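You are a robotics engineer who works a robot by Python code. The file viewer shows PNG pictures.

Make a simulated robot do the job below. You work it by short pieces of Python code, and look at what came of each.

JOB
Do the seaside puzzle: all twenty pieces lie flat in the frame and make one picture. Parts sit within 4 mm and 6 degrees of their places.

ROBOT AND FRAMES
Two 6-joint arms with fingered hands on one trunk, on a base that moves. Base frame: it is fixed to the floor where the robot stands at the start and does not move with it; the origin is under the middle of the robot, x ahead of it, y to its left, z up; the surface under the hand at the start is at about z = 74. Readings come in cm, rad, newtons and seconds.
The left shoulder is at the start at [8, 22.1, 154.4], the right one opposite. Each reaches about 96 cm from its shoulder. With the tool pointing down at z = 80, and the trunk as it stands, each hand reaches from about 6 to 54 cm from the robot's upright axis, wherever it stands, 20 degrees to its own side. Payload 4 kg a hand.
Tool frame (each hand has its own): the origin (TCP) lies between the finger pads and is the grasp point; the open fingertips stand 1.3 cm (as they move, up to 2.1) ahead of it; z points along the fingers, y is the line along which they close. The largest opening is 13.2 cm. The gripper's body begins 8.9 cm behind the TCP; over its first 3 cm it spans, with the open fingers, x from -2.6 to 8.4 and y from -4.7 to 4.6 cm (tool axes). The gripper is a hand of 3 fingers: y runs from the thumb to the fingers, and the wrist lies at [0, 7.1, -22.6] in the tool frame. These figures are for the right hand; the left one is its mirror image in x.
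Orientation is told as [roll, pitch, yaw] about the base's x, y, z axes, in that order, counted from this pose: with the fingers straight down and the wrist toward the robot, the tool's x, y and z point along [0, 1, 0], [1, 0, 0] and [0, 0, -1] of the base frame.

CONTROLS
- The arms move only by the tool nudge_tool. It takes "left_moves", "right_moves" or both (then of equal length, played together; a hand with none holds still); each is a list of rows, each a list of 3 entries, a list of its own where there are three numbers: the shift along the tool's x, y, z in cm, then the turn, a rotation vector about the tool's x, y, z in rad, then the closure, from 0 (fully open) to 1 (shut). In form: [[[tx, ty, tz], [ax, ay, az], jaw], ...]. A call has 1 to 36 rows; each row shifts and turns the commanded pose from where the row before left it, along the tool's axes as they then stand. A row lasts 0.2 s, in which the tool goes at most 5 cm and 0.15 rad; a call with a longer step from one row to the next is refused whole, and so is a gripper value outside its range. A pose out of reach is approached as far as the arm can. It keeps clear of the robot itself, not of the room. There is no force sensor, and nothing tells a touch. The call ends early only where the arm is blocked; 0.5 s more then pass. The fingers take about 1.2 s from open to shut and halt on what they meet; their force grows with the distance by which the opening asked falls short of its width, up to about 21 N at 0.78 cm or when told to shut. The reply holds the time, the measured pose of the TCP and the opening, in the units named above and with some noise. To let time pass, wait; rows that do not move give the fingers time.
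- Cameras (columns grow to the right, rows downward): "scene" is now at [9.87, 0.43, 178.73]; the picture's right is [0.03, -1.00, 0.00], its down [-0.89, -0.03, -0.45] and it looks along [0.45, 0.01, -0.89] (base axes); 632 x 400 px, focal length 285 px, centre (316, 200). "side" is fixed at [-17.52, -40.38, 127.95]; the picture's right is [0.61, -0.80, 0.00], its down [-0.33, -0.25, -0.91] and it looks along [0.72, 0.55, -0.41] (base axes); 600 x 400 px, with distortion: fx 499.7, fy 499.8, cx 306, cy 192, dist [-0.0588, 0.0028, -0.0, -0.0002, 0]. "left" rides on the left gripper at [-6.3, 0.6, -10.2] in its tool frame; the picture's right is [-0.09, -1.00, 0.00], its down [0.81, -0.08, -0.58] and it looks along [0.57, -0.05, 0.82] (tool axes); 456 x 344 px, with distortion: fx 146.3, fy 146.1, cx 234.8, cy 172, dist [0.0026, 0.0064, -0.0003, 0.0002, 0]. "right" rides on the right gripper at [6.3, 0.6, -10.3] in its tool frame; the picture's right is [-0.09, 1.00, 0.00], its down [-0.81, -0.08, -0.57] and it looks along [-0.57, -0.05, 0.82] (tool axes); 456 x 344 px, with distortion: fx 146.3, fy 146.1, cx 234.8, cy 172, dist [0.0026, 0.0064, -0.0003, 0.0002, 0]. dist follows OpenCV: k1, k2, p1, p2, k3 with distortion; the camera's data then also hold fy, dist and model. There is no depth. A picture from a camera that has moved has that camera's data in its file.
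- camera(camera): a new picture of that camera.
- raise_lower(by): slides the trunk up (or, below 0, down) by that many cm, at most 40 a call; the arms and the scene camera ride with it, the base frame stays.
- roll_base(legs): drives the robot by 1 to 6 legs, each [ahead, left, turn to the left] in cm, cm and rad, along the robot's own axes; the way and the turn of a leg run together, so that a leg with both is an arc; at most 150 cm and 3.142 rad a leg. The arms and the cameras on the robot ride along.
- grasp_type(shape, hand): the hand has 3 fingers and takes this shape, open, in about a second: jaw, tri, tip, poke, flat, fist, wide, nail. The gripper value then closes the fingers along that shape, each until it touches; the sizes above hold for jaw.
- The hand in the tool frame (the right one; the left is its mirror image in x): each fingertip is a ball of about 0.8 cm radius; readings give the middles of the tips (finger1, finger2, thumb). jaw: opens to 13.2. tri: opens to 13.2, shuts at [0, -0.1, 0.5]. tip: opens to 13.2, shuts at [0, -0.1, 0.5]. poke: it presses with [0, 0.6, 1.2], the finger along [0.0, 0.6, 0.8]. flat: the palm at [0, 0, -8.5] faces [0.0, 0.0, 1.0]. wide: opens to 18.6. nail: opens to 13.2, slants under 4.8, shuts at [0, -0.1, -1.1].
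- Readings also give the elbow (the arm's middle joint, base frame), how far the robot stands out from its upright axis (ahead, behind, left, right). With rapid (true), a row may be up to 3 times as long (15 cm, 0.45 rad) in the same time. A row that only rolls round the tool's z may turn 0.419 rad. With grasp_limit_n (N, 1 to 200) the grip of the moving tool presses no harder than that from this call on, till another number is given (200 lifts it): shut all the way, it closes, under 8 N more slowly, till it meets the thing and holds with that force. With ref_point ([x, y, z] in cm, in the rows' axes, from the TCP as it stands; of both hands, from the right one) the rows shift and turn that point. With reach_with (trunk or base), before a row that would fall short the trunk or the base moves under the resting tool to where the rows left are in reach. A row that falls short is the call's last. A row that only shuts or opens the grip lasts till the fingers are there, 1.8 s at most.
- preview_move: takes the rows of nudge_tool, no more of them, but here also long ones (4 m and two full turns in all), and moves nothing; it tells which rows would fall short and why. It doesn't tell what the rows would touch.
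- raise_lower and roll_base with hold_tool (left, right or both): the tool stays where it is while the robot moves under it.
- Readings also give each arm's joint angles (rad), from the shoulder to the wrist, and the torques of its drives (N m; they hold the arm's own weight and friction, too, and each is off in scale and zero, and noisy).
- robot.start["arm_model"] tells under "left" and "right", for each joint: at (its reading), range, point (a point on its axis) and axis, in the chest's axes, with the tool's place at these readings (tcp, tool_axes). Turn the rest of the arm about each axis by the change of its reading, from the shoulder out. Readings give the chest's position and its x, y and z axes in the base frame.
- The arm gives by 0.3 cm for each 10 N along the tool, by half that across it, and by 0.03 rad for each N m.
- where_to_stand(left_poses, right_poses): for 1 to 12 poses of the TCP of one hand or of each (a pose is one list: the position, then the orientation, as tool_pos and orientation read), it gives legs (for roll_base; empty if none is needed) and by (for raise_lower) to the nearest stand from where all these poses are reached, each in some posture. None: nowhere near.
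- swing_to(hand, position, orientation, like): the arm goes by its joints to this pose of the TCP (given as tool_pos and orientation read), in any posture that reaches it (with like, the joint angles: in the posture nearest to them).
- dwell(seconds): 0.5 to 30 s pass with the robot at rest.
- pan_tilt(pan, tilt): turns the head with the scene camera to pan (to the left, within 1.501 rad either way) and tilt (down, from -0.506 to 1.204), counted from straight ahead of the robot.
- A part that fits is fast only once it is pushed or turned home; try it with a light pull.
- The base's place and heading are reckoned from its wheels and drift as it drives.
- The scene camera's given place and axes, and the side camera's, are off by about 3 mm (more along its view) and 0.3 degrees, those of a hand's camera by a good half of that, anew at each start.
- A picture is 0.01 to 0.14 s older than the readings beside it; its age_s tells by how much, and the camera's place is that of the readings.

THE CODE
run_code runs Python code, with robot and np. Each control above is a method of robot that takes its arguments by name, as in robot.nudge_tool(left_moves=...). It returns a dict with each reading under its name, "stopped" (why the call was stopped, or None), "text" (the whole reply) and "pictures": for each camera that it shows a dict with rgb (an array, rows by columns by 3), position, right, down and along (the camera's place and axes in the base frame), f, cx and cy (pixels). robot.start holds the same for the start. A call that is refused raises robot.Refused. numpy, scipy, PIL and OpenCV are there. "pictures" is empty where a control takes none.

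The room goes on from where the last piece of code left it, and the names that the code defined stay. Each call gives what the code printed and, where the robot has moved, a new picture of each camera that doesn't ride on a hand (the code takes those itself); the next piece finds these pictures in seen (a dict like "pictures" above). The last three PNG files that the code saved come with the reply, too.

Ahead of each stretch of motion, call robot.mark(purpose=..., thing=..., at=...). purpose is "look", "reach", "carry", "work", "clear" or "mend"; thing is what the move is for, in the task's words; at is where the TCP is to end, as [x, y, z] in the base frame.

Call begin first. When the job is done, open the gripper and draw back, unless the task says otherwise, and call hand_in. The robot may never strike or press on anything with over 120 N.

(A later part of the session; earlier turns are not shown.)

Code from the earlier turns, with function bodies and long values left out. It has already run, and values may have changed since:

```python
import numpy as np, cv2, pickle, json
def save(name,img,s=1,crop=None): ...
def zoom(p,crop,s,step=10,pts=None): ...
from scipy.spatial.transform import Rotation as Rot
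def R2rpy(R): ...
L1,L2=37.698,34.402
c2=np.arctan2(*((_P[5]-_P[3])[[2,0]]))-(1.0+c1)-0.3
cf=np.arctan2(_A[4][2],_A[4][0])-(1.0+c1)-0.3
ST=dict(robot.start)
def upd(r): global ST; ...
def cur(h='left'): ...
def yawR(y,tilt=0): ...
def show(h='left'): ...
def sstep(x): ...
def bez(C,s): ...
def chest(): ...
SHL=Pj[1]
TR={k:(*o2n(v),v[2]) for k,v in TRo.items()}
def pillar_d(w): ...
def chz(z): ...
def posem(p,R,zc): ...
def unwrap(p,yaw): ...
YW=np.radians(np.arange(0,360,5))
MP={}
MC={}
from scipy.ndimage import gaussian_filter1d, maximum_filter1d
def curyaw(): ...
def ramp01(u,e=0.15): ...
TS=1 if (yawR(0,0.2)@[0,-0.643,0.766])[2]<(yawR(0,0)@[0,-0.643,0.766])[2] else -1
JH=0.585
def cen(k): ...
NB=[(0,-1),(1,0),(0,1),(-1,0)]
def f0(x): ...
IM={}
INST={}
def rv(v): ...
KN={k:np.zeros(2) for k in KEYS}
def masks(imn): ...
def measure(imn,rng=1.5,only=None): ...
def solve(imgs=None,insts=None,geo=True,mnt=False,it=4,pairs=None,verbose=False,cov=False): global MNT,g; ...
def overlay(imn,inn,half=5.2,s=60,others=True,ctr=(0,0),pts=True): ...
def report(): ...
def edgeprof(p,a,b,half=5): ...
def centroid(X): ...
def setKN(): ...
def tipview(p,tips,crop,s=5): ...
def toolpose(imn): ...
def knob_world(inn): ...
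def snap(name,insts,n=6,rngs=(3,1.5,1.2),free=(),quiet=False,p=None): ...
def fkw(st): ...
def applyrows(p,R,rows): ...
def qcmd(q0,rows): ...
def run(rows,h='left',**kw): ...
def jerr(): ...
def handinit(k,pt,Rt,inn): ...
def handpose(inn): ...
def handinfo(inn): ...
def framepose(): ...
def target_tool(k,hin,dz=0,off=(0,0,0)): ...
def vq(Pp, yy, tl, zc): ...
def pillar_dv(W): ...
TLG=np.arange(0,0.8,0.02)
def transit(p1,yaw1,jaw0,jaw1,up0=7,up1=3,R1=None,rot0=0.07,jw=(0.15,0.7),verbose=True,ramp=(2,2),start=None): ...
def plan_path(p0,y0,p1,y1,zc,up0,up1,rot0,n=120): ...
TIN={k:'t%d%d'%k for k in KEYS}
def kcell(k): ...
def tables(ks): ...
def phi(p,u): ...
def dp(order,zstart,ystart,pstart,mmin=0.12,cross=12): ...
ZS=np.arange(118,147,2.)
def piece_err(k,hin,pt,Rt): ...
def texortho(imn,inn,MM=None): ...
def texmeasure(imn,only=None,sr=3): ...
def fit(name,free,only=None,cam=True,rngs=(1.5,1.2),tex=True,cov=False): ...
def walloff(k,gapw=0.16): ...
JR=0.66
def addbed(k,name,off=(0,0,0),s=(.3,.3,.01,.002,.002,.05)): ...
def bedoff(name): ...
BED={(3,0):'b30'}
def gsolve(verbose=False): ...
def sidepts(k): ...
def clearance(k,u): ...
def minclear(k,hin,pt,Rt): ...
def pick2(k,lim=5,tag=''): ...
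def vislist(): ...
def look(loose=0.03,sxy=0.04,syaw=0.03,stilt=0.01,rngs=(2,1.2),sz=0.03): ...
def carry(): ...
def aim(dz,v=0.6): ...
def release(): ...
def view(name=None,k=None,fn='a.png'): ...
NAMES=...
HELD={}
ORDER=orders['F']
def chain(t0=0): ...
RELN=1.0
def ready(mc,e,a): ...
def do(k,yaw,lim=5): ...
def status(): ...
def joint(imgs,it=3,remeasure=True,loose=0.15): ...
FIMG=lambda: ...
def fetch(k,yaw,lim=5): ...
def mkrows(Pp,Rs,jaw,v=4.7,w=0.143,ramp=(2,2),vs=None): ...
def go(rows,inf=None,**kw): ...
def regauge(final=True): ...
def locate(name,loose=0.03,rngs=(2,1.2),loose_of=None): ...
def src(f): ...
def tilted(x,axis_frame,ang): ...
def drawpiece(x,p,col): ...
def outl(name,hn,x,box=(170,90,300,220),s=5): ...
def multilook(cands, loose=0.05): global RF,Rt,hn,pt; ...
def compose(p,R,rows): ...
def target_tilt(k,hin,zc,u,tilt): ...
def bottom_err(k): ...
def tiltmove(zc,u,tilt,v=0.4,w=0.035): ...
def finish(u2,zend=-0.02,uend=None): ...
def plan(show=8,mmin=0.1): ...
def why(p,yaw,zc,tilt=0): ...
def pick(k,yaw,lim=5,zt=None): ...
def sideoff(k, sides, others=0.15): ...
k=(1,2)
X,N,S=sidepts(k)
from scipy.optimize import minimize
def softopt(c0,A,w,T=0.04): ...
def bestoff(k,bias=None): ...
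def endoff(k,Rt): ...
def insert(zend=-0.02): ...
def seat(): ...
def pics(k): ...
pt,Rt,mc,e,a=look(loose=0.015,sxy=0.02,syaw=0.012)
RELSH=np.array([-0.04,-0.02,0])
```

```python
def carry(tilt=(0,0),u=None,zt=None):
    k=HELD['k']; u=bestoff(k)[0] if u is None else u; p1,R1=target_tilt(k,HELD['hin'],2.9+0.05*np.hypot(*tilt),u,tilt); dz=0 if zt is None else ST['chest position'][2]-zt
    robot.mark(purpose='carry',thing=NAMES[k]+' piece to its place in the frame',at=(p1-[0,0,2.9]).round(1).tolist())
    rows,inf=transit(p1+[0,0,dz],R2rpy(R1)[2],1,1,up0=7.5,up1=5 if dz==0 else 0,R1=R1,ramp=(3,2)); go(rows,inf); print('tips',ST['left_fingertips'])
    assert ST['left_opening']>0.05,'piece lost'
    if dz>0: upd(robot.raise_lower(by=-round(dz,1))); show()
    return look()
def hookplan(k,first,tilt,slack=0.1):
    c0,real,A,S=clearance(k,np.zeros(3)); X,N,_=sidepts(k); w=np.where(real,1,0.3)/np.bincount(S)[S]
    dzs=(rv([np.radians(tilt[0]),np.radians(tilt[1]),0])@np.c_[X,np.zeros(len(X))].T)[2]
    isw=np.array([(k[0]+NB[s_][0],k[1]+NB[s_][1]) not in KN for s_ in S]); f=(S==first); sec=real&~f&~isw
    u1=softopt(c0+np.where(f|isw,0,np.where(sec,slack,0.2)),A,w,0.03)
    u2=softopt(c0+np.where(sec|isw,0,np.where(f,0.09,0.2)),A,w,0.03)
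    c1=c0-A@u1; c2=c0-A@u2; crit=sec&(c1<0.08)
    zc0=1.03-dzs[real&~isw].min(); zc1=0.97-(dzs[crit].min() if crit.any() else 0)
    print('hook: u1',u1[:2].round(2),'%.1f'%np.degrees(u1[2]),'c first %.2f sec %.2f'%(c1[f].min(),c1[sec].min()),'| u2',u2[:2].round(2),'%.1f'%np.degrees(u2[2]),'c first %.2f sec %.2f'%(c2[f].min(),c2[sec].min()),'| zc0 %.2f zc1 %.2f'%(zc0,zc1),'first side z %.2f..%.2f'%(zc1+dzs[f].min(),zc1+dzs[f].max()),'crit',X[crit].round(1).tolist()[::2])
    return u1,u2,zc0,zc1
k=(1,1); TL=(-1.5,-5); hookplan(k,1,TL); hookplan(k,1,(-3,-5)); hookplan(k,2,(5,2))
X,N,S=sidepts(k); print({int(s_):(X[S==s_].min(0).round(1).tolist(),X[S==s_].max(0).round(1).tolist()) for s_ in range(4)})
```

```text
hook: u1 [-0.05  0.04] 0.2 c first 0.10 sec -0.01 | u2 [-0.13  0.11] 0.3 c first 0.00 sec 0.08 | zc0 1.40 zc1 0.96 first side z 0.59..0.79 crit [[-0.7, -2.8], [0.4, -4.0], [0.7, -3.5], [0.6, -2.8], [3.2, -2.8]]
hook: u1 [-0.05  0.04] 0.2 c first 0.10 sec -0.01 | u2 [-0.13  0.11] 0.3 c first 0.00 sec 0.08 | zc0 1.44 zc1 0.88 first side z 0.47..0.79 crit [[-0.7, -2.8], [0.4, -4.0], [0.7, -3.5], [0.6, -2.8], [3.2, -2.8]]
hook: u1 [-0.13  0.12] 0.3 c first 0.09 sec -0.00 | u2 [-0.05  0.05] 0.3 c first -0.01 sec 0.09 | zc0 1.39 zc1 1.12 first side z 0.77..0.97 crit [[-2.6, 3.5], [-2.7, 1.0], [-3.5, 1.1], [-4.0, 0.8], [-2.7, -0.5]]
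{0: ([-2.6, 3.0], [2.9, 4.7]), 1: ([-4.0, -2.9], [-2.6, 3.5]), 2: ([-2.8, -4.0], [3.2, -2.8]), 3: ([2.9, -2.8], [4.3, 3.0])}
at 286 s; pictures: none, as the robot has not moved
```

```python
TL=(-2.5,-5); hn=pick(k,-150)
U1,U2,zc0,zc1=hookplan(k,1,TL)
pt,Rt,mc,e,a=carry(TL,U1)
assert np.abs(np.degrees(a[:2])-TL).max()<2.5 and np.abs(e[:2]).max()<0.9 and abs(np.degrees(a[2]))<8,'odd pose'
U1,U2,zc0,zc1=hookplan(k,1,TL); tiltmove(zc0,U1,TL,v=0.6,w=0.03)
pt,Rt,mc,e,a=look(loose=0.015,sxy=0.02,syaw=0.012); bottom_err(k); U1,U2,zc0,zc1=hookplan(k,1,TL); pics(k)
```

```text
transit: 16 rows, yaw -96->-150, tilt 0.00 lead 0.00 bulge -4, margin 0.09, jump 0.06, pillar 2.4, z 81.7..84.7
hover: knob in tool [0.09 0.14 6.  ] n 39 med r 0.010 d [-0.019  0.091  0.074  0.    -0.001  0.001]
at knob [-0.04  0.36  1.86] tilt [-0.002  0.002]
grip 0.29 [[-1.14, 1.15, 0.53], [1.22, 0.99, 0.48], [0.01, -1.0, 0.4]]
held: knob in tool [-0.06  0.47  1.93] tilt(deg) [0.1 0.3] yaw 141.2 [0.015 0.017 0.036 0.009 0.009 0.006]
hook: u1 [-0.05  0.04] 0.2 c first 0.10 sec -0.01 | u2 [-0.13  0.11] 0.3 c first 0.00 sec 0.08 | zc0 1.41 zc1 0.91 first side z 0.52..0.79 crit [[-0.7, -2.8], [0.4, -4.0], [0.7, -3.5], [0.6, -2.8], [3.2, -2.8]]
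transit: 18 rows, yaw -150->-150, tilt 0.00 lead 0.00 bulge -4, margin 0.19, jump 0.07, pillar 2.7, z 81.3..85.0
tips [[-1.14, 1.15, 0.53], [1.19, 0.8, 0.5], [-0.01, -0.88, 0.33]]
P11_1 knob in tool [-0.06  0.45  1.93] tilt(deg) [0.1 0.4] yaw 139.3 sd [0.015 0.016 0.007] | off [-0.12  0.15  3.17] deg [-2.5 -5.  -1.6] clear -0.07 camsd [0.02 0.01 0.01]
hook: u1 [-0.05  0.05] 0.1 c first 0.11 sec -0.01 | u2 [-0.13  0.12] 0.2 c first 0.01 sec 0.09 | zc0 1.41 zc1 0.80 first side z 0.42..0.68 crit [[0.4, -4.0], [0.7, -3.5], [0.6, -2.8], [3.2, -2.8]]
P11_2 knob in tool [-0.07  0.45  1.93] tilt(deg) [0.1 0.4] yaw 139.2 sd [0.012 0.013 0.006] | off [-0.13  0.06  1.38] deg [-2.6 -5.1 -0.2] clear -0.02 camsd [0.02 0.01 0.01]
  bottom off [-0.07  0.02] -0.2 deg z 1.38 {1: ('c 0.10', 'z 0.99..1.26'), 2: ('c -0.03', 'z 1.26..1.79')}
hook: u1 [-0.04  0.05] 0.1 c first 0.11 sec -0.01 | u2 [-0.12  0.12] 0.2 c first 0.01 sec 0.09 | zc0 1.41 zc1 0.80 first side z 0.42..0.68 crit [[0.4, -4.0], [0.7, -3.5], [0.4, -3.1], [0.6, -2.8]]
at 299 s; pictures: scene, side, a.png
```

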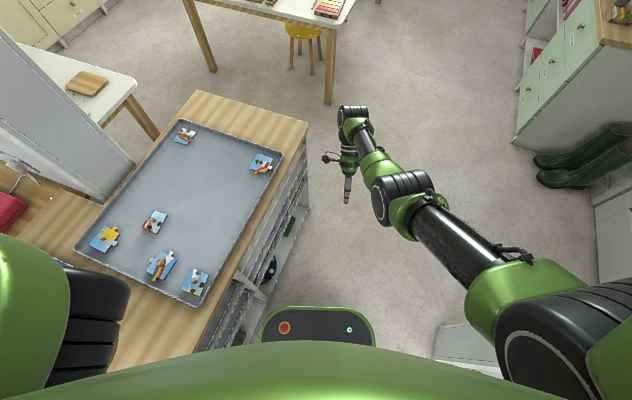

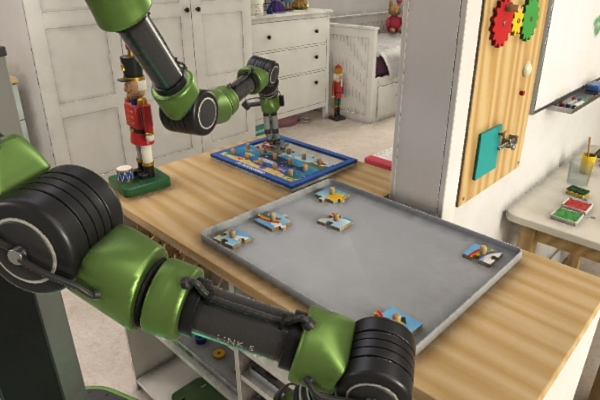

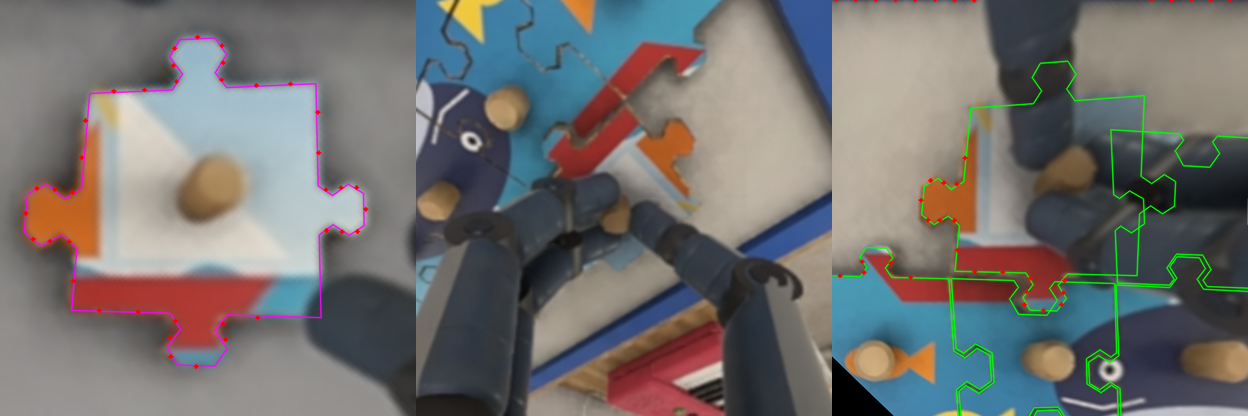

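```python
def hookin(U1,U2,TL,zc1,first=1):
    k=HELD['k']; tiltmove(zc1,U1,TL,v=0.25); h0=INST[HELD['hin']]['x'].copy()
    pt,Rt,mc,e,a=look(loose=0.025,sxy=0.04,syaw=0.02,stilt=0.06); bottom_err(k); dh=INST[HELD['hin']]['x']-h0
    if np.abs(np.degrees(dh[3:5])).max()>1.5 or e[2]>zc1+0.15: print('HOOK ODD',np.degrees(dh[3:5]),ST['left_joint torques']); return False
    _,U2,_,_=hookplan(k,first,TL); ue=endoff(k,Rt); print('end',ue[:2].round(2),np.degrees(ue[2]).round(1))
    e,a,dh=finish(U2,uend=ue)
    if e[2]<0.17 and np.abs(np.degrees(dh[3:5])).max()<2.5 and abs(dh[2])<0.15:
        release(); gsolve(); regauge(); return True
    print('NOT SEATED'); return False
def finish(u2,zend=-0.02,uend=None):
    k=HELD['k']; pt,Rt=toolpose(HELD['img']); e,a=piece_err(k,HELD['hin'],pt,Rt); tl=np.degrees(a[:2]); uend=u2 if uend is None else uend
    W=[(e[2]+0.02,u2,tl,0.6),(e[2],u2,tl,1),(e[2]-0.2,u2,tl*0.85,1),(e[2]*0.42,u2,tl*0.5,1),(e[2]*0.12,(u2+uend)/2,tl*0.17,1),(zend,uend,tl*0,1)]
    rows=[]; p,R=pt,Rt
    for z,u,t,f in W:
        p1,R1=target_tilt(k,HELD['hin'],z,u,t); d=R.T@(p1-p)*f; w=Rot.from_matrix(R.T@R1).as_rotvec()*f
        rows.append([d.round(4).tolist(),w.round(5).tolist(),1.0]); p,R=p+R@d,R@rv(w)
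    h0=INST[HELD['hin']]['x'].copy(); run(rows)
    pt,Rt,mc,e,a=look(loose=0.035,sxy=0.08,syaw=0.03,stilt=0.12,sz=0.1); dh=INST[HELD['hin']]['x']-h0
    print('in-hand change',dh[:3].round(2),np.degrees(dh[3:]).round(1),'tips',ST['left_fingertips'],'torques',ST['left_joint torques'][1:4:2])
    return e,a,dh
RELSH=np.array([-0.05,-0.04,0])
ok=hookin(np.array([-0.06,0.055,0.001]),U2,TL,0.92); pics(k); status(); PL=plan(3); print(bestoff((1,0)))
```

```text
P11_3 knob in tool [-0.07  0.45  1.92] tilt(deg) [-0.3  1.1] yaw 139.8 sd [0.021 0.023 0.009] | off [-0.09  0.09  0.93] deg [-1.9 -5.2  0.4] clear 0.00 camsd [0.02 0.01 0.01]
  bottom off [-0.02  0.07] 0.4 deg z 0.93 {1: ('c 0.12', 'z 0.54..0.77'), 2: ('c -0.03', 'z 0.77..1.31')}
hook: u1 [-0.04  0.06] 0.1 c first 0.11 sec -0.00 | u2 [-0.12  0.12] 0.1 c first 0.01 sec 0.09 | zc0 1.41 zc1 0.80 first side z 0.42..0.68 crit [[0.4, -4.0], [0.7, -3.5], [0.4, -3.1], [0.6, -2.8]]
end [-0.08 -0.03] -0.2
P11_4 knob in tool [-0.09  0.44  1.89] tilt(deg) [-1.4  2.3] yaw 139.7 sd [0.025 0.033 0.011] | off [-0.04 -0.04 -0.06] deg [ 2.  -0.6 -0.2] clear -0.08 camsd [0.02 0.01 0.01]
in-hand change [-0.01 -0.01  0.02] [-1.   1.2 -0.1] tips [[-1.14, 1.15, 0.53], [1.19, 0.8, 0.5], [-0.01, -0.88, 0.33]] torques [17.27, 7.9]
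laid (1, 1) [-0.05  0.02  0.64] sd [0.015 0.012 0.005] release shift (tool) [-0.05 -0.03] moved: {'b12': [0.02, -0.07, -1.11]}
{'30': [-0.07, -0.01, -0.37], '31': [-0.03, -0.04, 0.4], '32': [-0.04, 0.05, 0.32], '33': [-0.02, 0.05, 0.07], '34': [-0.0, 0.07, -0.56], '20': [-0.08, 0.0, 0.11], '21': [-0.04, 0.03, 0.05], '22': [-0.05, 0.07, 0.59], '23': [-0.04, 0.06, 0.84], '24': [-0.03, 0.08, 0.09], '14': [-0.09, 0.09, 0.33], '13': [-0.07, 0.09, 0.05], '12': [-0.07, 0.08, 0.16], '11': [-0.05, 0.02, 0.63]}
{'W': 30.925, 'H': 23.144, 'gap': 0.136, 'FW': 31.166, 'FH': 23.36, 'zt': 75.126, 'zf': 75.656} [-0.04 -0.   -0.25]
cost 435.8
   ((1, 0), 75, 130, -108, 130, 0.28, 0.3)
   ((0, 0), -155, 130, -152, 130, 0.34, 0.13)
   ((0, 1), -150, 130, -155, 130, 0.1, 0.22)
(array([-0.06682802,  0.02093369,  0.00051104]), np.float64(0.10409317581379035))
at 303 s; pictures: scene, side, a.png
```

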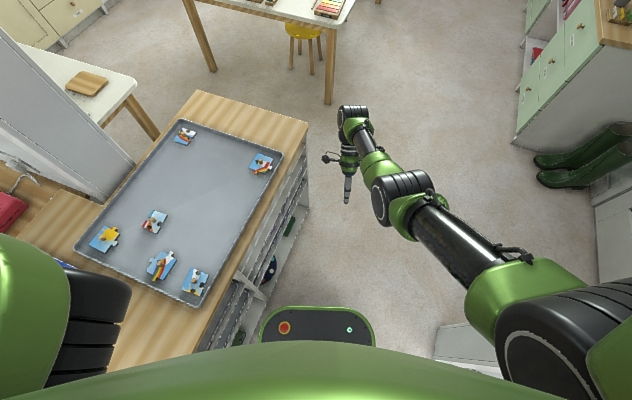

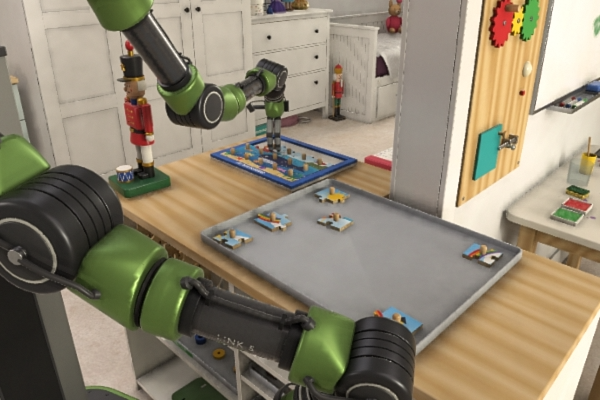

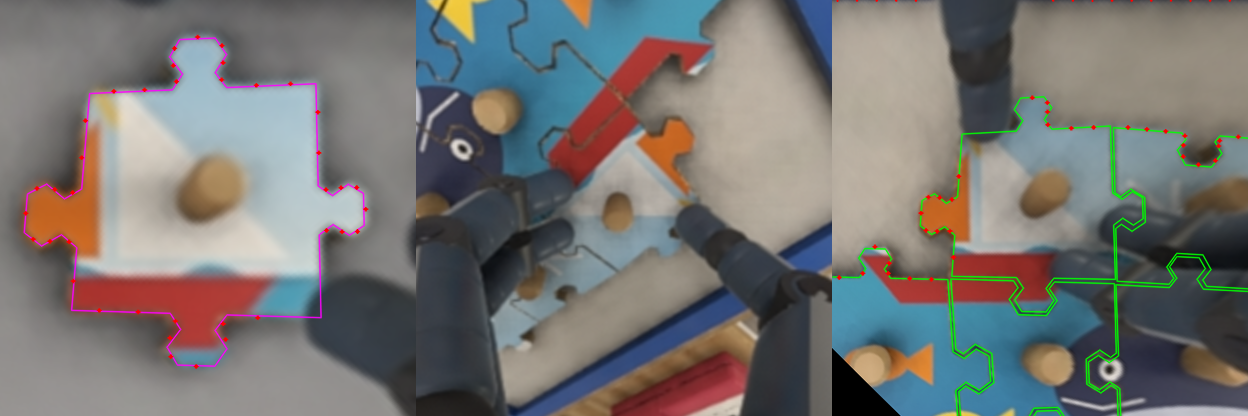

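```python
def place(k,zt=None,thr=0.08,TL=(-2.5,-5),first=1):
    u,room=bestoff(k)
    if room>=thr:
        pt,Rt,mc,e,a=carry(zt=zt)
        assert abs(np.degrees(a[:2])).max()<2.5 and np.abs(e[:2]).max()<0.9 and abs(np.degrees(a[2]))<8,'odd pose'
        if bestoff(k)[1]>=thr-0.015:
            aim(1.25); pt,Rt,mc,e,a=look(loose=0.015,sxy=0.02,syaw=0.012)
            if not ready(mc,e,a):
                aim(1.15); pt,Rt,mc,e,a=look(sxy=0.02,syaw=0.012); assert ready(mc,e,a),'not aligned'
            ok=seat(); pics(k); return ok
    else:
        U1,U2,zc0,zc1=hookplan(k,first,TL); pt,Rt,mc,e,a=carry(TL,U1,zt)
        assert np.abs(np.degrees(a[:2])-TL).max()<2.5 and np.abs(e[:2]).max()<0.9 and abs(np.degrees(a[2]))<8,'odd pose'
    U1,U2,zc0,zc1=hookplan(k,first,TL); tiltmove(zc0,U1,TL,v=0.6,w=0.035)
    pt,Rt,mc,e,a=look(loose=0.015,sxy=0.02,syaw=0.012); u,e,a=bottom_err(k); U1,U2,zc0,zc1=hookplan(k,first,TL)
    if np.abs(u[:2]-U1[:2]).max()>0.07 or abs(np.degrees(u[2]-U1[2]))>1.0:
        print('HOOK needs a look'); pics(k); return False
    ok=hookin(U1,U2,TL,max(zc1,0.92),first); pics(k); return ok
k=(1,0); hn=pick(k,75); ok=place(k); status(); PL=plan(3); print(bestoff((0,0)))
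```

```text
transit: 35 rows, yaw -149->75, tilt 0.80 lead 0.00 bulge 4, margin -0.10, jump 0.24, pillar 8.7, z 82.0..87.9
Traceback (most recent call last):
  File "code112", line 19, in <module>
    k=(1,0); hn=pick(k,75); ok=place(k); status(); PL=plan(3); print(bestoff((0,0)))
                ~~~~^^^^^^
  File "code106", line 4, in pick
    rows,inf=transit([kw[0],kw[1],81.4+max(dz,0)],np.radians(yaw),JR,JH,up0=7,up1=4 if dz<=0 else 0,jw=(0.3,0.8)); go(rows,inf)
                                                                                                                   ~~^^^^^^^^^^
  File "code77", line 8, in go
    assert inf is None or inf['ok'],inf
           ^^^^^^^^^^^^^^^^^^^^^^^^
AssertionError: {'m': np.float64(-0.09746964689370907), 'jump': np.float64(0.24229909363903462), 'pil': np.float64(8.730621490964694), 'zmin': np.float64(81.98431513004674), 'ok': np.False_}
at 303 s; pictures: none, as the robot has not moved
```

```python
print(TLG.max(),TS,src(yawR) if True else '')
cp,cR=chest(); S_=cp+cR@SHL
tg=np.linspace(0,1.2,61)
for zc in (120,124,130,138):
    out=[]
    for r in (35,40,45,50,55,60,65,70):
        P_=np.array([S_[0]+r,S_[1],81.5])[None]+np.outer(4.5*np.sin(tg),[0,0,1])
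        q6,m,W=vq(P_,np.zeros(len(tg)),tg,zc); ok=(q6<2.007-0.06)&(m>0.04)
        out.append('%d:%s'%(r,'%.2f'%tg[ok.argmax()] if ok.any() else '--'))
    print(zc,out)
rest=[k_ for k_ in ORDER if k_ not in BED]; tables(rest)
yi=list(range(0,len(YW),3)); print('yaw      ',' '.join('%4d'%round(np.degrees(YW[i])) for i in yi))
for k_ in rest:
    b0=np.degrees(np.arctan2(TR[k_][1]-S_[1],TR[k_][0]-S_[0])); c=kcell(k_); b1=np.degrees(np.arctan2(c[1]-S_[1],c[0]-S_[0]))
    print(k_,'bear %.0f %.0f rot %.0f'%(b0,b1,TR[k_][2]))
    for z in (122,130,138):
        j=list(ZS).index(z); f=lambda M:' '.join('%4d'%round(100*M[i,j]) if M[i,j]>0 else '   .' for i in yi)
        print('  P %d  '%z,f(MP[k_])); print('  C %d  '%z,f(MC[k_]))
```

```text
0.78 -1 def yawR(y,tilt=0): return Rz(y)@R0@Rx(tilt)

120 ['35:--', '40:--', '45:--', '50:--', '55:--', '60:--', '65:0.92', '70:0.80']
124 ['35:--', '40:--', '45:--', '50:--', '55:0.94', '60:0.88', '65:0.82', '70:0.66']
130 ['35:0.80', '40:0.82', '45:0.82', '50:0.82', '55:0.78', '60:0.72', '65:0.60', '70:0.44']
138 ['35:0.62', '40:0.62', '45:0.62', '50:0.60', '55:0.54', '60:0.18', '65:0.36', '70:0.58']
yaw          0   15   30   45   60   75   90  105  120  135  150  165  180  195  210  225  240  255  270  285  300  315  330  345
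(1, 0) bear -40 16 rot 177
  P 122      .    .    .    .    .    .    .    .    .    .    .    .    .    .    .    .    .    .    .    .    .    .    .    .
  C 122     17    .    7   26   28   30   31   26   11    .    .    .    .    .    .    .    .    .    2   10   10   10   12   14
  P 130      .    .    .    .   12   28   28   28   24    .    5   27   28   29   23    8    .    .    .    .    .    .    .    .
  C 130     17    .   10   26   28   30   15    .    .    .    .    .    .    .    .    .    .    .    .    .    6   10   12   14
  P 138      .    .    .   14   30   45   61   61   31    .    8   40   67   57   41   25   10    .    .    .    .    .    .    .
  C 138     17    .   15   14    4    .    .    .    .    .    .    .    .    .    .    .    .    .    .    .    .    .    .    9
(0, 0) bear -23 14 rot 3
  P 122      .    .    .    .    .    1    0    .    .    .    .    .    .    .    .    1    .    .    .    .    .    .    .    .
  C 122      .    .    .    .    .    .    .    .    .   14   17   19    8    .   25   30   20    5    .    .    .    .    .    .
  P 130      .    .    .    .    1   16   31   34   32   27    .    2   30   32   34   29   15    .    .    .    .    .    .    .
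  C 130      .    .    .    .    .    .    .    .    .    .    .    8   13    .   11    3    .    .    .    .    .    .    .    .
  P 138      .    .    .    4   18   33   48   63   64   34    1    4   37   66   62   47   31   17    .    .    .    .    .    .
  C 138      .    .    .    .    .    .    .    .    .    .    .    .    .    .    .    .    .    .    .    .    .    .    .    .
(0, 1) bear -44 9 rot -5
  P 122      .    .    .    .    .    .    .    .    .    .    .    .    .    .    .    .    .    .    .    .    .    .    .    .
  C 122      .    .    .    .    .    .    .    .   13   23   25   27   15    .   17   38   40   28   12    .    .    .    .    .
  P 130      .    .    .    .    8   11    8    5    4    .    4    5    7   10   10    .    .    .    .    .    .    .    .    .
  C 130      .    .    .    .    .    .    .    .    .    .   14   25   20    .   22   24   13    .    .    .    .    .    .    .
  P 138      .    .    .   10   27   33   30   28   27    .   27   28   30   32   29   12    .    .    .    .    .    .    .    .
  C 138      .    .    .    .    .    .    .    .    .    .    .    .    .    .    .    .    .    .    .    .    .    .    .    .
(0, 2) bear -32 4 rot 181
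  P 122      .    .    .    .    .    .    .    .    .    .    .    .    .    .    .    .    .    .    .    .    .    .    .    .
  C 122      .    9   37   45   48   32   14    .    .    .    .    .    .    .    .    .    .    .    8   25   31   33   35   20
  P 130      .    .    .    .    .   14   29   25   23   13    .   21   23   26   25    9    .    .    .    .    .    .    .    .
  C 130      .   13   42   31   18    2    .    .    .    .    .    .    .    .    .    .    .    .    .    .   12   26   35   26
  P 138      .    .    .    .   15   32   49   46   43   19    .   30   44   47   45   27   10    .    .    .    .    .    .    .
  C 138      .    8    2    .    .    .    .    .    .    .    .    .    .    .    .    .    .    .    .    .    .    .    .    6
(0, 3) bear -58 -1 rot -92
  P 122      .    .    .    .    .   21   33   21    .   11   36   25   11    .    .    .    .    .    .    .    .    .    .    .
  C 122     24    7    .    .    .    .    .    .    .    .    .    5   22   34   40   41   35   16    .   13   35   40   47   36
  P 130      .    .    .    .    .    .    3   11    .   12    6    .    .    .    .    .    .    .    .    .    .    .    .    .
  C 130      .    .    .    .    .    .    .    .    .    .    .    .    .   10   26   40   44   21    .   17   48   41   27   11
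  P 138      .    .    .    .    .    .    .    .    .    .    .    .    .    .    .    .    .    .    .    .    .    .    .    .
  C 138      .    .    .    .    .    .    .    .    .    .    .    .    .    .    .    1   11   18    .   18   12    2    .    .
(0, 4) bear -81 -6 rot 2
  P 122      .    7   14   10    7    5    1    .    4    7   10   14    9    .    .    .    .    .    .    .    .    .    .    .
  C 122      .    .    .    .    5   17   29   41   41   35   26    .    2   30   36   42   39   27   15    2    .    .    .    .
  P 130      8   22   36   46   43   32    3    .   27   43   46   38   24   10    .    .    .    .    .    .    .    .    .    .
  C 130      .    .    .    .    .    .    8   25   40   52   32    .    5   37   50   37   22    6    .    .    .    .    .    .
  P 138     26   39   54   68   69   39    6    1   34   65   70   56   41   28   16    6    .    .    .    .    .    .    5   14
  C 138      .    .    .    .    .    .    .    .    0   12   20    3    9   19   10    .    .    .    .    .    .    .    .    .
at 303 s; pictures: none, as the robot has not moved
```

```python
TLG=np.linspace(0,1.1,56)
def plan_path(p0,y0,p1,y1,zc,up0,up1,rot0,n=120):
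    s=np.linspace(0,1,n); U=np.array([0,0,1.]); B=bez([p0,p0+up0*U,p0+up0*U,p1+up1*U,p1+up1*U,p1],s)
    cp,cR=chz(zc); S=cp+cR@SHL; rad=(p0+p1)[:2]/2-S[:2]; rad=np.r_[rad/np.linalg.norm(rad),0]
    f=ramp01((s-rot0)/(0.98-rot0)); best=None; H=lambda u: bez([[0],[0],[0],[1],[1],[1]],np.clip(u,0,1))[:,0]
    for lead in (0,-0.25,0.25,-0.45,0.45):
        h=H(s) if lead==0 else H((s-0.06)/(0.94+lead)) if lead<0 else H((s-lead)/(0.95-lead))
        for bulge,b2 in ((0,0),(4,0),(8,0),(12,0),(-4,0),(-8,0),(0,4),(0,8),(-4,4),(-4,8),(-8,4),(-8,8)):
            Pp=B.copy(); Pp[:,:2]=p0[:2]+h[:,None]*(p1-p0)[:2]; Pp+=np.outer(4*h*(1-h),rad*bulge); yy=y0+(y1-y0)*f
            if b2:
                r_=Pp[:,:2]-S[:2]; ph=yy-np.arctan2(r_[:,1],r_[:,0]); wv=np.exp(-(ph/0.9)**2)*np.minimum(sstep(s/0.2),sstep((1-s)/0.2)); Pp[:,:2]+=b2*wv[:,None]*r_/np.linalg.norm(r_,axis=1)[:,None]
            q6,m,W=vq(Pp[:,None]+np.outer(4.5*np.sin(TLG),U)[None],yy[:,None],TLG[None],zc); ok=(q6<2.007-0.075)&((m>0.03)|(TLG[None]>0.3)|(q6[:,:1]<2.007-0.075)); need=np.where(ok.any(1),TLG[ok.argmax(1)],1.1); need[[0,-1]]=0; tl=need.copy()
            if need.max()>0:
                tl=gaussian_filter1d(maximum_filter1d(need,n//8+1),n/22,mode='nearest'); tl=np.maximum(tl*np.minimum(sstep(s/0.15),sstep((1-s)/0.12)),need)
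            Pp[:,2]+=4.5*np.sin(tl); q6,m,W=vq(Pp,yy,tl,zc)
            pil=min((pillar_dv(W)-6.5).min(),(pillar_dv(Pp[:,:2])-9).min())
            T=np.maximum(np.linalg.norm(np.diff(Pp,axis=0),axis=1)/4.7,np.hypot(np.diff(yy),np.diff(tl))/0.143).sum()
            c=T+12*tl.max()+0.15*abs(bulge)+0.3*b2+200*max(0,0.08-min(m.min(),2.007-q6.max()+0.02))+3*max(0,3-pil)+4*abs(lead)
            if best is None or c<best[0]: best=(c,Pp,yy,tl,f,lead,bulge+100*b2)
            if c<T+0.01: return best
    return best
rest=[k_ for k_ in ORDER if k_ not in BED]; tables(rest); p,Rc=cur()
for o in ([(1,0),(0,0),(0,1),(0,2),(0,3),(0,4)],[(1,0),(0,4),(0,3),(0,2),(0,1),(0,0)],[(0,4),(0,3),(0,2),(0,1),(1,0),(0,0)],[(0,4),(0,3),(1,0),(0,2),(0,1),(0,0)],[(1,0),(0,3),(0,2),(0,1),(0,0),(0,4)],[(0,3),(0,2),(0,1),(1,0),(0,0),(0,4)],[(0,3),(1,0),(0,2),(0,1),(0,0),(0,4)]):
    b=dp(o,130,curyaw(),p[:2],mmin=0.08,cross=15); print('%.0f'%b[0],b[4])
kw=knob_world(TIN[(1,0)]); rows,inf=transit([kw[0],kw[1],81.4],np.radians(75),JR,JH,up0=7,up1=4,jw=(0.3,0.8)); print(inf)
```

```text
412 [((1, 0), 75, 130, -108, 130, 0.28, 0.3), ((0, 0), -155, 130, -152, 130, 0.34, 0.13), ((0, 1), -150, 130, -155, 130, 0.1, 0.22), ((0, 2), 75, 130, -104, 124, 0.14, 0.25), ((0, 3), -185, 124, 83, 124, 0.1, 0.1), ((0, 4), 85, 124, 87, 124, 0.1, 0.26)]
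400 [((1, 0), 75, 130, -108, 130, 0.28, 0.3), ((0, 4), -170, 130, -168, 130, 0.15, 0.26), ((0, 3), -185, 120, 83, 120, 0.22, 0.15), ((0, 2), 55, 144, -124, 130, 0.23, 0.23), ((0, 1), -150, 130, -155, 130, 0.1, 0.22), ((0, 0), -155, 130, -152, 130, 0.34, 0.13)]
401 [((0, 4), -170, 130, -168, 130, 0.15, 0.26), ((0, 3), -185, 120, 83, 120, 0.22, 0.15), ((0, 2), 55, 144, -124, 130, 0.23, 0.23), ((0, 1), -150, 130, -155, 130, 0.1, 0.22), ((1, 0), 75, 130, -108, 130, 0.28, 0.3), ((0, 0), -155, 130, -152, 130, 0.34, 0.13)]
394 [((0, 4), -170, 130, -168, 130, 0.15, 0.26), ((0, 3), -185, 120, 83, 120, 0.22, 0.15), ((1, 0), 85, 128, -98, 128, 0.19, 0.29), ((0, 2), 75, 128, -104, 128, 0.09, 0.1), ((0, 1), -150, 130, -155, 130, 0.1, 0.22), ((0, 0), -155, 130, -152, 130, 0.34, 0.13)]
406 [((1, 0), 75, 130, -108, 120, 0.28, 0.3), ((0, 3), -185, 120, 83, 120, 0.22, 0.15), ((0, 2), 55, 144, -124, 130, 0.23, 0.23), ((0, 1), -150, 130, -155, 130, 0.1, 0.22), ((0, 0), -155, 130, -152, 130, 0.34, 0.13), ((0, 4), -170, 130, -168, 130, 0.15, 0.26)]
407 [((0, 3), -185, 120, 83, 120, 0.22, 0.15), ((0, 2), 55, 144, -124, 130, 0.23, 0.23), ((0, 1), -150, 130, -155, 130, 0.1, 0.22), ((1, 0), 75, 130, -108, 130, 0.28, 0.3), ((0, 0), -155, 130, -152, 130, 0.34, 0.13), ((0, 4), -170, 130, -168, 130, 0.15, 0.26)]
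400 [((0, 3), -185, 120, 83, 120, 0.22, 0.15), ((1, 0), 85, 128, -98, 128, 0.19, 0.29), ((0, 2), 75, 128, -104, 128, 0.09, 0.1), ((0, 1), -150, 130, -155, 130, 0.1, 0.22), ((0, 0), -155, 130, -152, 130, 0.34, 0.13), ((0, 4), -170, 130, -168, 130, 0.15, 0.26)]
transit: 36 rows, yaw -149->75, tilt 1.10 lead 0.00 bulge 4, margin -0.09, jump 0.34, pillar 8.7, z 82.0..88.5
{'m': np.float64(-0.08649933016327838), 'jump': np.float64(0.33696868025859156), 'pil': np.float64(8.730621490964694), 'zmin': np.float64(81.98431513004674), 'ok': np.False_}
at 303 s; pictures: none, as the robot has not moved
```

```python
p0,Rc=cur(); y0=curyaw(); p1=np.array([kw[0],kw[1],81.4]); y1=unwrap(p1,np.radians(75))
c,Pp,yy,tl,f,lead,bulge=plan_path(p0,y0,p1,y1,130.06,7,4,0.07)
for i in range(0,120,6):
    m,q=posem(Pp[i],yawR(yy[i],TS*tl[i]),130.06); q6,mm,W=vq(Pp[i][None],yy[i:i+1],tl[i:i+1],130.06)
    print(i,Pp[i].round(0),'%.0f'%np.degrees(yy[i]),'tl %.2f'%tl[i],'m %.2f'%m,None if q is None else q.round(2),q6.round(2),mm.round(2))
```

```text
0 [94. 53. 77.] -149 tl 0.00 m 0.31 [ 1.53  0.53  0.    1.16 -0.29 -1.05 -2.69] [1.05] [0.33]
6 [94. 53. 79.] -149 tl 0.00 m 0.30 [ 1.53  0.53  0.    1.21 -0.28 -1.1  -2.7 ] [1.1] [0.34]
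12 [94. 52. 80.] -148 tl 0.00 m 0.31 [ 1.52  0.53  0.    1.25 -0.29 -1.14 -2.69] [1.14] [0.34]
18 [93. 51. 81.] -142 tl 0.00 m 0.37 [ 1.5   0.53  0.    1.27 -0.37 -1.21 -2.57] [1.21] [0.37]
24 [93. 50. 82.] -130 tl 0.01 m 0.41 [ 1.46  0.55  0.    1.27 -0.48 -1.32 -2.35] [1.32] [0.41]
30 [92. 48. 83.] -116 tl 0.07 m 0.44 [ 1.43  0.59  0.    1.24 -0.54 -1.51 -2.13] [1.51] [0.44]
36 [91. 46. 85.] -101 tl 0.33 m 0.28 [ 1.48  0.66  0.    1.2  -0.35 -1.73 -1.94] [1.73] [0.39]
42 [90. 43. 87.] -87 tl 0.71 m 0.13 [ 1.58  0.62  0.    1.26  0.01 -1.88 -1.71] [1.88] [0.29]
48 [88. 39. 88.] -72 tl 0.90 m 0.09 [ 1.6   0.46  0.    1.49  0.22 -1.92 -1.4 ] [1.92] [0.27]
54 [86. 36. 88.] -57 tl 0.94 m 0.09 [ 1.53  0.29  0.    1.74  0.24 -1.92 -1.06] [1.92] [0.34]
60 [83. 32. 88.] -43 tl 0.94 m 0.10 [ 1.4   0.15  0.    1.94  0.18 -1.91 -0.7 ] [1.91] [0.33]
66 [80. 28. 88.] -28 tl 0.94 m 0.12 [ 1.23  0.04  0.    2.08  0.09 -1.89 -0.3 ] [1.89] [0.29]
72 [77. 25. 88.] -14 tl 0.97 m 0.16 [ 1.   -0.04  0.    2.16 -0.04 -1.85  0.12] [1.85] [0.27]
78 [74. 21. 89.] 1 tl 1.03 m 0.19 [ 0.76 -0.07  0.    2.16 -0.2  -1.82  0.56] [1.82] [0.27]
84 [71. 19. 89.] 15 tl 1.08 m 0.14 [ 0.55 -0.02  0.    2.08 -0.36 -1.87  0.96] [1.87] [0.28]
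90 [69. 17. 88.] 30 tl 1.10 m 0.05 [ 0.42  0.09  0.    1.94 -0.44 -1.96  1.3 ] [1.96] [0.3]
96 [67. 15. 88.] 45 tl 1.10 m -0.03 [ 0.37  0.2   0.    1.79 -0.44 -2.04  1.6 ] [2.04] [0.35]
102 [66. 14. 88.] 59 tl 1.10 m -0.08 [ 0.36  0.31  0.    1.63 -0.41 -2.09  1.87] [2.09] [0.42]
108 [65. 13. 86.] 69 tl 0.64 m -0.03 [ 0.53  0.29  0.    1.78  0.05 -2.04  2.08] [2.04] [0.41]
114 [65. 13. 83.] 74 tl 0.08 m 0.22 [ 0.8   0.14  0.    1.91  0.6  -1.79  2.09] [1.79] [0.32]
at 303 s; pictures: none, as the robot has not moved
```

```python
def vq2(Pp,yy,tl,zc):
    cp,cR=chz(zc); S=cp+cR@SHL; hd=np.arctan2(cR[1,0],cR[0,0])
    bx=Pp[...,0]-S[0]; by=Pp[...,1]-S[1]; b0=np.arctan2(by,bx); r0=np.hypot(bx,by); ph=yy-b0; c,s_=np.cos(tl),np.sin(tl)
    wr=r0+7.063*np.cos(ph)*c-22.565*s_; wt=7.063*np.sin(ph)+0*tl; Wz=Pp[...,2]+7.063*np.cos(ph)*s_+22.565*c-S[2]
    db=np.arctan2(wt,wr); b=b0+db; hh=np.hypot(wr,wt); dd=np.hypot(hh,Wz)
    e=np.arccos(np.clip((dd*dd-L1*L1-L2*L2)/(2*L1*L2),-1,1)); a1=np.arctan2(Wz,hh)-np.arctan2(L2*np.sin(e),L1+L2*np.cos(e)); af=a1+e-c2+cf
    f0r=-np.sin(0.698)*np.cos(ph); ft=-np.sin(0.698)*np.sin(ph); f0z=-np.cos(0.698); fr=f0r*c-f0z*s_; fz=f0r*s_+f0z*c
    q6=np.arccos((fr*np.cos(db)+ft*np.sin(db))*np.cos(af)+fz*np.sin(af))
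    m=np.minimum.reduce([1.8675-np.abs(b-hd),(71.5-dd)/10,2.565-(e-c2),(S[2]+L1*np.sin(a1)-87)/20])
    return q6,m,np.stack([S[0]+hh*np.cos(b),S[1]+hh*np.sin(b)],-1)
TLG=np.linspace(0,1.1,56); ZL=3.6
def plan_path(p0,y0,p1,y1,zc,up0,up1,rot0,n=120):
    s=np.linspace(0,1,n); U=np.array([0,0,1.]); B=bez([p0,p0+up0*U,p0+up0*U,p1+up1*U,p1+up1*U,p1],s)
    cp,cR=chz(zc); S=cp+cR@SHL; rad=(p0+p1)[:2]/2-S[:2]; rad=np.r_[rad/np.linalg.norm(rad),0]
    f=ramp01((s-rot0)/(0.98-rot0)); best=None; H=lambda u: bez([[0],[0],[0],[1],[1],[1]],np.clip(u,0,1))[:,0]
    for lead in (0,-0.25,0.25,-0.45,0.45):
        h=H(s) if lead==0 else H((s-0.06)/(0.94+lead)) if lead<0 else H((s-lead)/(0.95-lead))
        for bulge,b2 in ((0,0),(4,0),(8,0),(12,0),(-4,0),(-8,0),(0,4),(0,8),(-4,4),(-4,8),(-8,4),(-8,8)):
            Pp=B.copy(); Pp[:,:2]=p0[:2]+h[:,None]*(p1-p0)[:2]; Pp+=np.outer(4*h*(1-h),rad*bulge); yy=y0+(y1-y0)*f
            if b2:
                r_=Pp[:,:2]-S[:2]; ph=yy-np.arctan2(r_[:,1],r_[:,0]); wv=np.exp(-(ph/0.9)**2)*np.minimum(sstep(s/0.2),sstep((1-s)/0.2)); Pp[:,:2]+=b2*wv[:,None]*r_/np.linalg.norm(r_,axis=1)[:,None]
            q6,m,W=vq2(Pp[:,None]+np.outer(ZL*np.sin(TLG),U)[None],yy[:,None],TLG[None],zc); ok=(q6<2.007-0.075)&((m>0.06)|(m<=m[:,:1])&(m[:,:1]>0.06)); need=np.where(ok.any(1),TLG[ok.argmax(1)],1.1); need[[0,-1]]=0; tl=need.copy()
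            if need.max()>0:
                tl=gaussian_filter1d(maximum_filter1d(need,n//8+1),n/22,mode='nearest'); tl=np.maximum(tl*np.minimum(sstep(s/0.15),sstep((1-s)/0.12)),need)
            Pp[:,2]+=ZL*np.sin(tl); q6,m,W=vq2(Pp,yy,tl,zc)
            pil=min((pillar_dv(W)-6.5).min(),(pillar_dv(Pp[:,:2])-9).min())
            T=np.maximum(np.linalg.norm(np.diff(Pp,axis=0),axis=1)/4.7,np.hypot(np.diff(yy),np.diff(tl))/0.143).sum()
            c=T+12*tl.max()+0.15*abs(bulge)+0.3*b2+200*max(0,0.07-min(m.min(),2.007-q6.max()+0.02))+3*max(0,3-pil)+4*abs(lead)
            if best is None or c<best[0]: best=(c,Pp,yy,tl,f,lead,bulge+100*b2)
            if c<T+0.01: return best
    return best
HANDPTS=np.array([[x,y,z] for x in(-8.4,2.6) for y in(-4.7,4.7) for z in(-8.9,-12)]+[[-9,0.6,-10],[0,13,-22.6],[-6.5,7,-22.6],[6.5,7,-22.6],[0,0.5,-22.6]])
def transit(p1,yaw1,jaw0,jaw1,up0=7,up1=3,R1=None,rot0=0.07,jw=(0.15,0.7),verbose=True,ramp=(2,2),start=None,zc=None):
    p0,Rc=cur() if start is None else start; y0=unwrap(p0,R2rpy(Rc)[2]); p1=np.array(p1,float); y1=unwrap(p1,yaw1); zc=ST['chest position'][2] if zc is None else zc
    c,Pp,yy,tl,f,lead,bulge=plan_path(p0,y0,p1,y1,zc,up0,up1,rot0); n=len(Pp); s=np.linspace(0,1,n)
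    E0=Rot.from_matrix(yawR(y0).T@Rc).as_rotvec(); E1=np.zeros(3) if R1 is None else Rot.from_matrix(yawR(y1).T@R1).as_rotvec()
    cp,cR=chz(zc); S=cp+cR@SHL; bb=np.arctan2(Pp[:,1]-S[1],Pp[:,0]-S[0])
    Rs=[rv(-tl[i]*np.array([-np.sin(bb[i]),np.cos(bb[i]),0]))@yawR(yy[i])@rv(E0*(1-f[i])+E1*f[i]) for i in range(n)]
    ms=[posem(Pp[i],Rs[i],zc) for i in range(0,n,3)]; m=min(x[0] for x in ms)
    qs=np.array([x[1] for x in ms if x[1] is not None]); jump=np.abs(np.diff(qs,axis=0)).max()
    pil=min(pillar_d(Pp[i]+Rs[i]@np.array(o))-rr for i in range(n) for o,rr in (([0,7.06,-22.6],6.5),([-6.3,0.6,-10],3),([0,0,-10],5),([0,0,1],4.5)))
    away=np.minimum(np.linalg.norm(Pp[:,:2]-p0[:2],axis=1),np.linalg.norm(Pp[:,:2]-p1[:2],axis=1))>2.0
    low=np.array([[4.6*np.cos(t),4.6*np.sin(t),2.8 if jaw0>0.9 else 1.3] for t in np.linspace(0,2*np.pi,12)]); lowz=np.array([(Pp[i]+np.r_[low,HANDPTS]@Rs[i].T)[:,2].min() for i in range(n)])
    turned=np.minimum(np.abs(yy-y0),np.abs(yy-y1))>0.25
    zmin=lowz[away|turned].min() if (away|turned).any() else 99
    rows=mkrows(Pp,Rs,jaw0+(jaw1-jaw0)*sstep((s-jw[0])/(jw[1]-jw[0])),ramp=ramp)
    if verbose: print('transit: %d rows, yaw %.0f->%.0f, tilt %.2f lead %.2f bulge %d, margin %.2f, jump %.2f, pillar %.1f, lowest %.1f, top %.1f, maxrot %.3f'%(len(rows),np.degrees(y0),np.degrees(y1),tl.max(),lead,bulge,m,jump,pil,zmin,Pp[:,2].max(),max(np.linalg.norm(r[1]) for r in rows)))
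    return rows,dict(m=m,jump=jump,pil=pil,zmin=zmin,ok=m>0.03 and jump<1 and pil>1.5 and zmin>78.2)
def simleg(pa,ya,pb,yb,zc,carry_):
    return transit(pb,np.radians(yb),1 if carry_ else JR,1 if carry_ else JH,up0=7.5 if carry_ else 7,up1=5 if carry_ else 4,start=(np.array(pa,float),yawR(np.radians(ya))),zc=zc)
def simplan(seq,p,y):
    for k_,yp,zp_,yc,zc_ in seq:
        T_=[*TR[k_][:2]]; C_=[*kcell(k_)]; print(k_)
        simleg(p,y,T_+[81.4],yp,zp_,False); simleg(T_+[77.0],yp,C_+[80.5+max(0,zp_-zc_)],yc,zp_,True); p=C_+[77.5]; y=yc
simplan([((1,0),75,130,-108,130)],cur()[0],-149)
simplan([((0,4),-170,130,-168,130),((0,3),-185,121,83,121),((1,0),85,128,-98,128),((0,2),75,128,-104,128),((0,1),-150,130,-155,130),((0,0),-155,130,-152,130)],cur()[0],-149)
```

```text
(1, 0)
transit: 35 rows, yaw -149->75, tilt 0.90 lead 0.00 bulge 0, margin 0.09, jump 0.19, pillar 8.7, lowest 80.5, top 87.5, maxrot 0.149
transit: 32 rows, yaw 75->-108, tilt 0.90 lead 0.00 bulge 0, margin 0.09, jump 0.17, pillar 8.7, lowest 78.8, top 87.5, maxrot 0.143
(0, 4)
transit: 22 rows, yaw -149->-170, tilt 0.02 lead 0.00 bulge 4, margin 0.08, jump 0.10, pillar 8.8, lowest 80.1, top 84.7, maxrot 0.034
transit: 19 rows, yaw -170->-168, tilt 0.00 lead 0.00 bulge -4, margin 0.11, jump 0.09, pillar 6.8, lowest 78.6, top 84.7, maxrot 0.003
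(0, 3)
transit: 16 rows, yaw -168->-185, tilt 0.00 lead 0.00 bulge -4, margin 0.14, jump 0.06, pillar -3.1, lowest 80.4, top 84.7, maxrot 0.033
transit: 36 rows, yaw -185->83, tilt 0.76 lead -0.45 bulge 796, margin 0.08, jump 0.20, pillar -2.0, lowest 78.3, top 87.2, maxrot 0.165
(1, 0)
transit: 13 rows, yaw 83->85, tilt 0.06 lead 0.00 bulge 0, margin -0.05, jump 0.26, pillar 5.6, lowest 80.9, top 84.7, maxrot 0.045
transit: 33 rows, yaw 85->-98, tilt 0.94 lead 0.00 bulge 0, margin 0.08, jump 0.18, pillar 8.7, lowest 78.8, top 87.6, maxrot 0.140
(0, 2)
transit: 32 rows, yaw -98->75, tilt 0.96 lead 0.00 bulge 4, margin 0.07, jump 0.19, pillar 21.0, lowest 80.8, top 87.7, maxrot 0.142
transit: 32 rows, yaw 75->-104, tilt 0.94 lead 0.00 bulge 0, margin 0.08, jump 0.15, pillar 17.7, lowest 78.9, top 87.6, maxrot 0.140
(0, 1)
transit: 16 rows, yaw -104->-150, tilt 0.06 lead 0.00 bulge 0, margin 0.03, jump 0.09, pillar 16.0, lowest 80.4, top 84.7, maxrot 0.097
transit: 16 rows, yaw -150->-155, tilt 0.00 lead 0.00 bulge 0, margin 0.11, jump 0.08, pillar 23.4, lowest 78.7, top 84.7, maxrot 0.010
(0, 0)
transit: 12 rows, yaw -155->-155, tilt 0.00 lead 0.00 bulge 0, margin 0.22, jump 0.05, pillar 6.9, lowest 81.0, top 84.7, maxrot 0.000
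transit: 13 rows, yaw -155->-152, tilt 0.00 lead 0.00 bulge 0, margin 0.18, jump 0.05, pillar 6.9, lowest 79.0, top 84.7, maxrot 0.007
at 303 s; pictures: none, as the robot has not moved
```

```python
for fn in ('posem','vq2'):
    exec(src(globals()[fn]).replace('-87)/20','-84.5)/20'))
code_=src(plan_path).replace('(-8,4),(-8,8)):','(-8,4),(-8,8),(-12,0),(-16,0)):').replace('+3*max(0,3-pil)','+6*max(0,3.5-pil)').replace('(pillar_dv(Pp[:,:2])-9).min()','(pillar_dv(Pp[:,:2])-7.5).min()')
PLANSRC=code_; exec(code_)
simplan([((0,4),-170,130,-168,130),((0,3),-185,124,83,124),((1,0),85,129,-98,129),((0,2),75,129,-104,129),((0,1),-150,130,-155,130),((0,0),-155,130,-152,130)],cur()[0],-149)
print(L1+L2)
for k_,yp,yc in (((0,3),-185,83),((0,3),-190,78),((0,3),-180,88)):
    print(yp,why([*TR[k_][:2],77.0],yp,124),why([*kcell(k_),77.4],yc,124),why([*kcell(k_),80.5],yc,124)['m'])
```

```text
(0, 4)
transit: 22 rows, yaw -149->-170, tilt 0.02 lead 0.00 bulge 4, margin 0.08, jump 0.10, pillar 8.8, lowest 80.1, top 84.7, maxrot 0.034
transit: 19 rows, yaw -170->-168, tilt 0.00 lead 0.00 bulge -4, margin 0.11, jump 0.09, pillar 6.8, lowest 78.6, top 84.7, maxrot 0.003
(0, 3)
transit: 18 rows, yaw -168->-185, tilt 0.00 lead 0.00 bulge -16, margin 0.17, jump 0.10, pillar 6.7, lowest 80.1, top 84.7, maxrot 0.026
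transit: 36 rows, yaw -185->83, tilt 0.94 lead -0.25 bulge -16, margin 0.09, jump 0.23, pillar 7.0, lowest 78.5, top 87.6, maxrot 0.157
(1, 0)
transit: 13 rows, yaw 83->85, tilt 0.08 lead 0.00 bulge 0, margin -1.00, jump 0.07, pillar 5.6, lowest 80.8, top 84.7, maxrot 0.046
transit: 32 rows, yaw 85->-98, tilt 0.92 lead 0.00 bulge 0, margin 0.09, jump 0.18, pillar 8.7, lowest 78.8, top 87.6, maxrot 0.143
(0, 2)
transit: 32 rows, yaw -98->75, tilt 0.92 lead 0.00 bulge 0, margin 0.07, jump 0.18, pillar 21.0, lowest 80.5, top 87.6, maxrot 0.140
transit: 32 rows, yaw 75->-104, tilt 0.92 lead 0.00 bulge 0, margin 0.08, jump 0.16, pillar 17.7, lowest 78.9, top 87.6, maxrot 0.139
(0, 1)
transit: 16 rows, yaw -104->-150, tilt 0.06 lead 0.00 bulge 0, margin 0.03, jump 0.09, pillar 16.0, lowest 80.4, top 84.7, maxrot 0.097
transit: 16 rows, yaw -150->-155, tilt 0.00 lead 0.00 bulge 0, margin 0.11, jump 0.08, pillar 23.4, lowest 78.7, top 84.7, maxrot 0.010
(0, 0)
transit: 12 rows, yaw -155->-155, tilt 0.00 lead 0.00 bulge 0, margin 0.22, jump 0.05, pillar 6.9, lowest 81.0, top 84.7, maxrot 0.000
transit: 13 rows, yaw -155->-152, tilt 0.00 lead 0.00 bulge 0, margin 0.18, jump 0.05, pillar 6.9, lowest 79.0, top 84.7, maxrot 0.007
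72.1
-185 {'q': [0.29, 0.92, 0.0, 0.62, -0.62, -1.19, -2.01], 'dd': np.float64(70.6), 'Ez': np.float64(104.3), 'm': np.float64(0.09)} {'q': [1.47, 0.92, 0.0, 0.63, 0.69, -1.69, 1.39], 'dd': np.float64(70.5), 'Ez': np.float64(104.4), 'm': np.float64(0.1)} 0.2
-190 {'q': [0.3, 0.89, 0.0, 0.68, -0.59, -1.17, -2.11], 'dd': np.float64(70.1), 'Ez': np.float64(103.3), 'm': np.float64(0.14)} {'q': [1.47, 0.96, 0.0, 0.55, 0.67, -1.71, 1.3], 'dd': np.float64(71.1), 'Ez': np.float64(105.8), 'm': np.float64(0.04)} 0.14
-180 {'q': [0.29, 0.96, 0.0, 0.55, -0.65, -1.22, -1.91], 'dd': np.float64(71.1), 'Ez': np.float64(105.5), 'm': np.float64(0.04)} {'q': [1.47, 0.88, 0.0, 0.7, 0.7, -1.66, 1.48], 'dd': np.float64(70.0), 'Ez': np.float64(103.2), 'm': np.float64(0.15)} 0.25
at 303 s; pictures: none, as the robot has not moved
```

```python
ORDER=[k_ for k_ in ORDER if k_ in BED]+[(0,4),(0,3),(1,0),(0,2),(0,1),(0,0)]
k=(0,4); print(bestoff(k)); hn=pick(k,-170); ok=place(k); status(); print(bestoff((0,3)))
```

```text
(array([-0.0590797 ,  0.08059498, -0.00411356]), np.float64(0.11229087595411047))
transit: 22 rows, yaw -149->-170, tilt 0.02 lead 0.00 bulge 4, margin 0.08, jump 0.10, pillar 8.8, lowest 80.0, top 84.7, maxrot 0.035
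hover: knob in tool [-0.08  0.13  6.77] n 35 med r 0.009 d [ 0.088  0.021 -0.037  0.    -0.     0.001]
at knob [-0.09  0.35  1.83] tilt [0.001 0.002]
grip 0.18 [[-1.2, 1.0, 0.48], [1.26, 1.0, 0.57], [-0.05, -0.94, 0.36]]
held: knob in tool [0.01 0.49 1.85] tilt(deg) [ 0.  -0.1] yaw 158.3 [0.019 0.016 0.033 0.008 0.009 0.006]
transit: 20 rows, yaw -170->-167, tilt 0.00 lead 0.00 bulge -4, margin 0.12, jump 0.09, pillar 6.6, lowest 78.4, top 84.7, maxrot 0.004
tips [[-1.26, 0.91, 0.56], [1.26, 1.0, 0.57], [-0.05, -0.94, 0.36]]
P04_1 knob in tool [0.05 0.48 1.84] tilt(deg) [-0.1 -0. ] yaw 160.0 sd [0.023 0.016 0.007] | off [0.29 0.08 2.97] deg [-0.1  0.1  1.2] clear -0.18 camsd [0.03 0.04 0.02]
aim [-0.05  0.08] -0.2 deg room 0.11 dz 1.25
P04_2 knob in tool [0.05 0.48 1.84] tilt(deg) [-0.1  0. ] yaw 160.1 sd [0.015 0.013 0.005] | off [-0.09  0.05  1.22] deg [ 0.1 -0.1  0.1] clear 0.08 camsd [0.03 0.03 0.01]
entry [-0.05  0.08] -0.2 room 0.11 end [-0.09 -0.01] -0.2
P04_3 knob in tool [0.05 0.49 1.8 ] tilt(deg) [-0.5  1.2] yaw 160.8 sd [0.023 0.028 0.008] | off [-0.06  0.04  0.04] deg [ 1.  -1.   0.2] clear 0.07 camsd [0.03 0.03 0.01]
in-hand change [ 0.01 -0.    0.04] [-0.4  1.1  0.7] tips [[-1.26, 0.91, 0.56], [1.26, 1.0, 0.57], [-0.05, -0.94, 0.36]] torques [17.92, 7.28]
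laid (0, 4) [-0.04  0.11  0.41] sd [0.014 0.015 0.004] release shift (tool) [-0.06 -0.04] moved: {}
{'30': [-0.07, -0.01, -0.28], '31': [-0.04, -0.04, 0.43], '32': [-0.04, 0.05, 0.22], '33': [-0.01, 0.05, 0.21], '34': [-0.01, 0.07, -0.72], '20': [-0.07, -0.01, -0.01], '21': [-0.05, 0.01, 0.02], '22': [-0.04, 0.06, 0.5], '23': [-0.04, 0.07, 0.54], '24': [-0.02, 0.08, -0.02], '14': [-0.1, 0.06, 0.06], '13': [-0.05, 0.05, -0.22], '12': [-0.09, 0.09, 0.68], '11': [-0.05, 0.02, 0.64], '04': [-0.04, 0.11, 0.43]}
{'W': 30.924, 'H': 23.144, 'gap': 0.136, 'FW': 31.165, 'FH': 23.359, 'zt': 75.128, 'zf': 75.655} [-0.04  0.   -0.24]
(array([-0.05013437,  0.08916736,  0.0050842 ]), np.float64(0.09724926327291994))
at 320 s; pictures: scene, side, a.png
```

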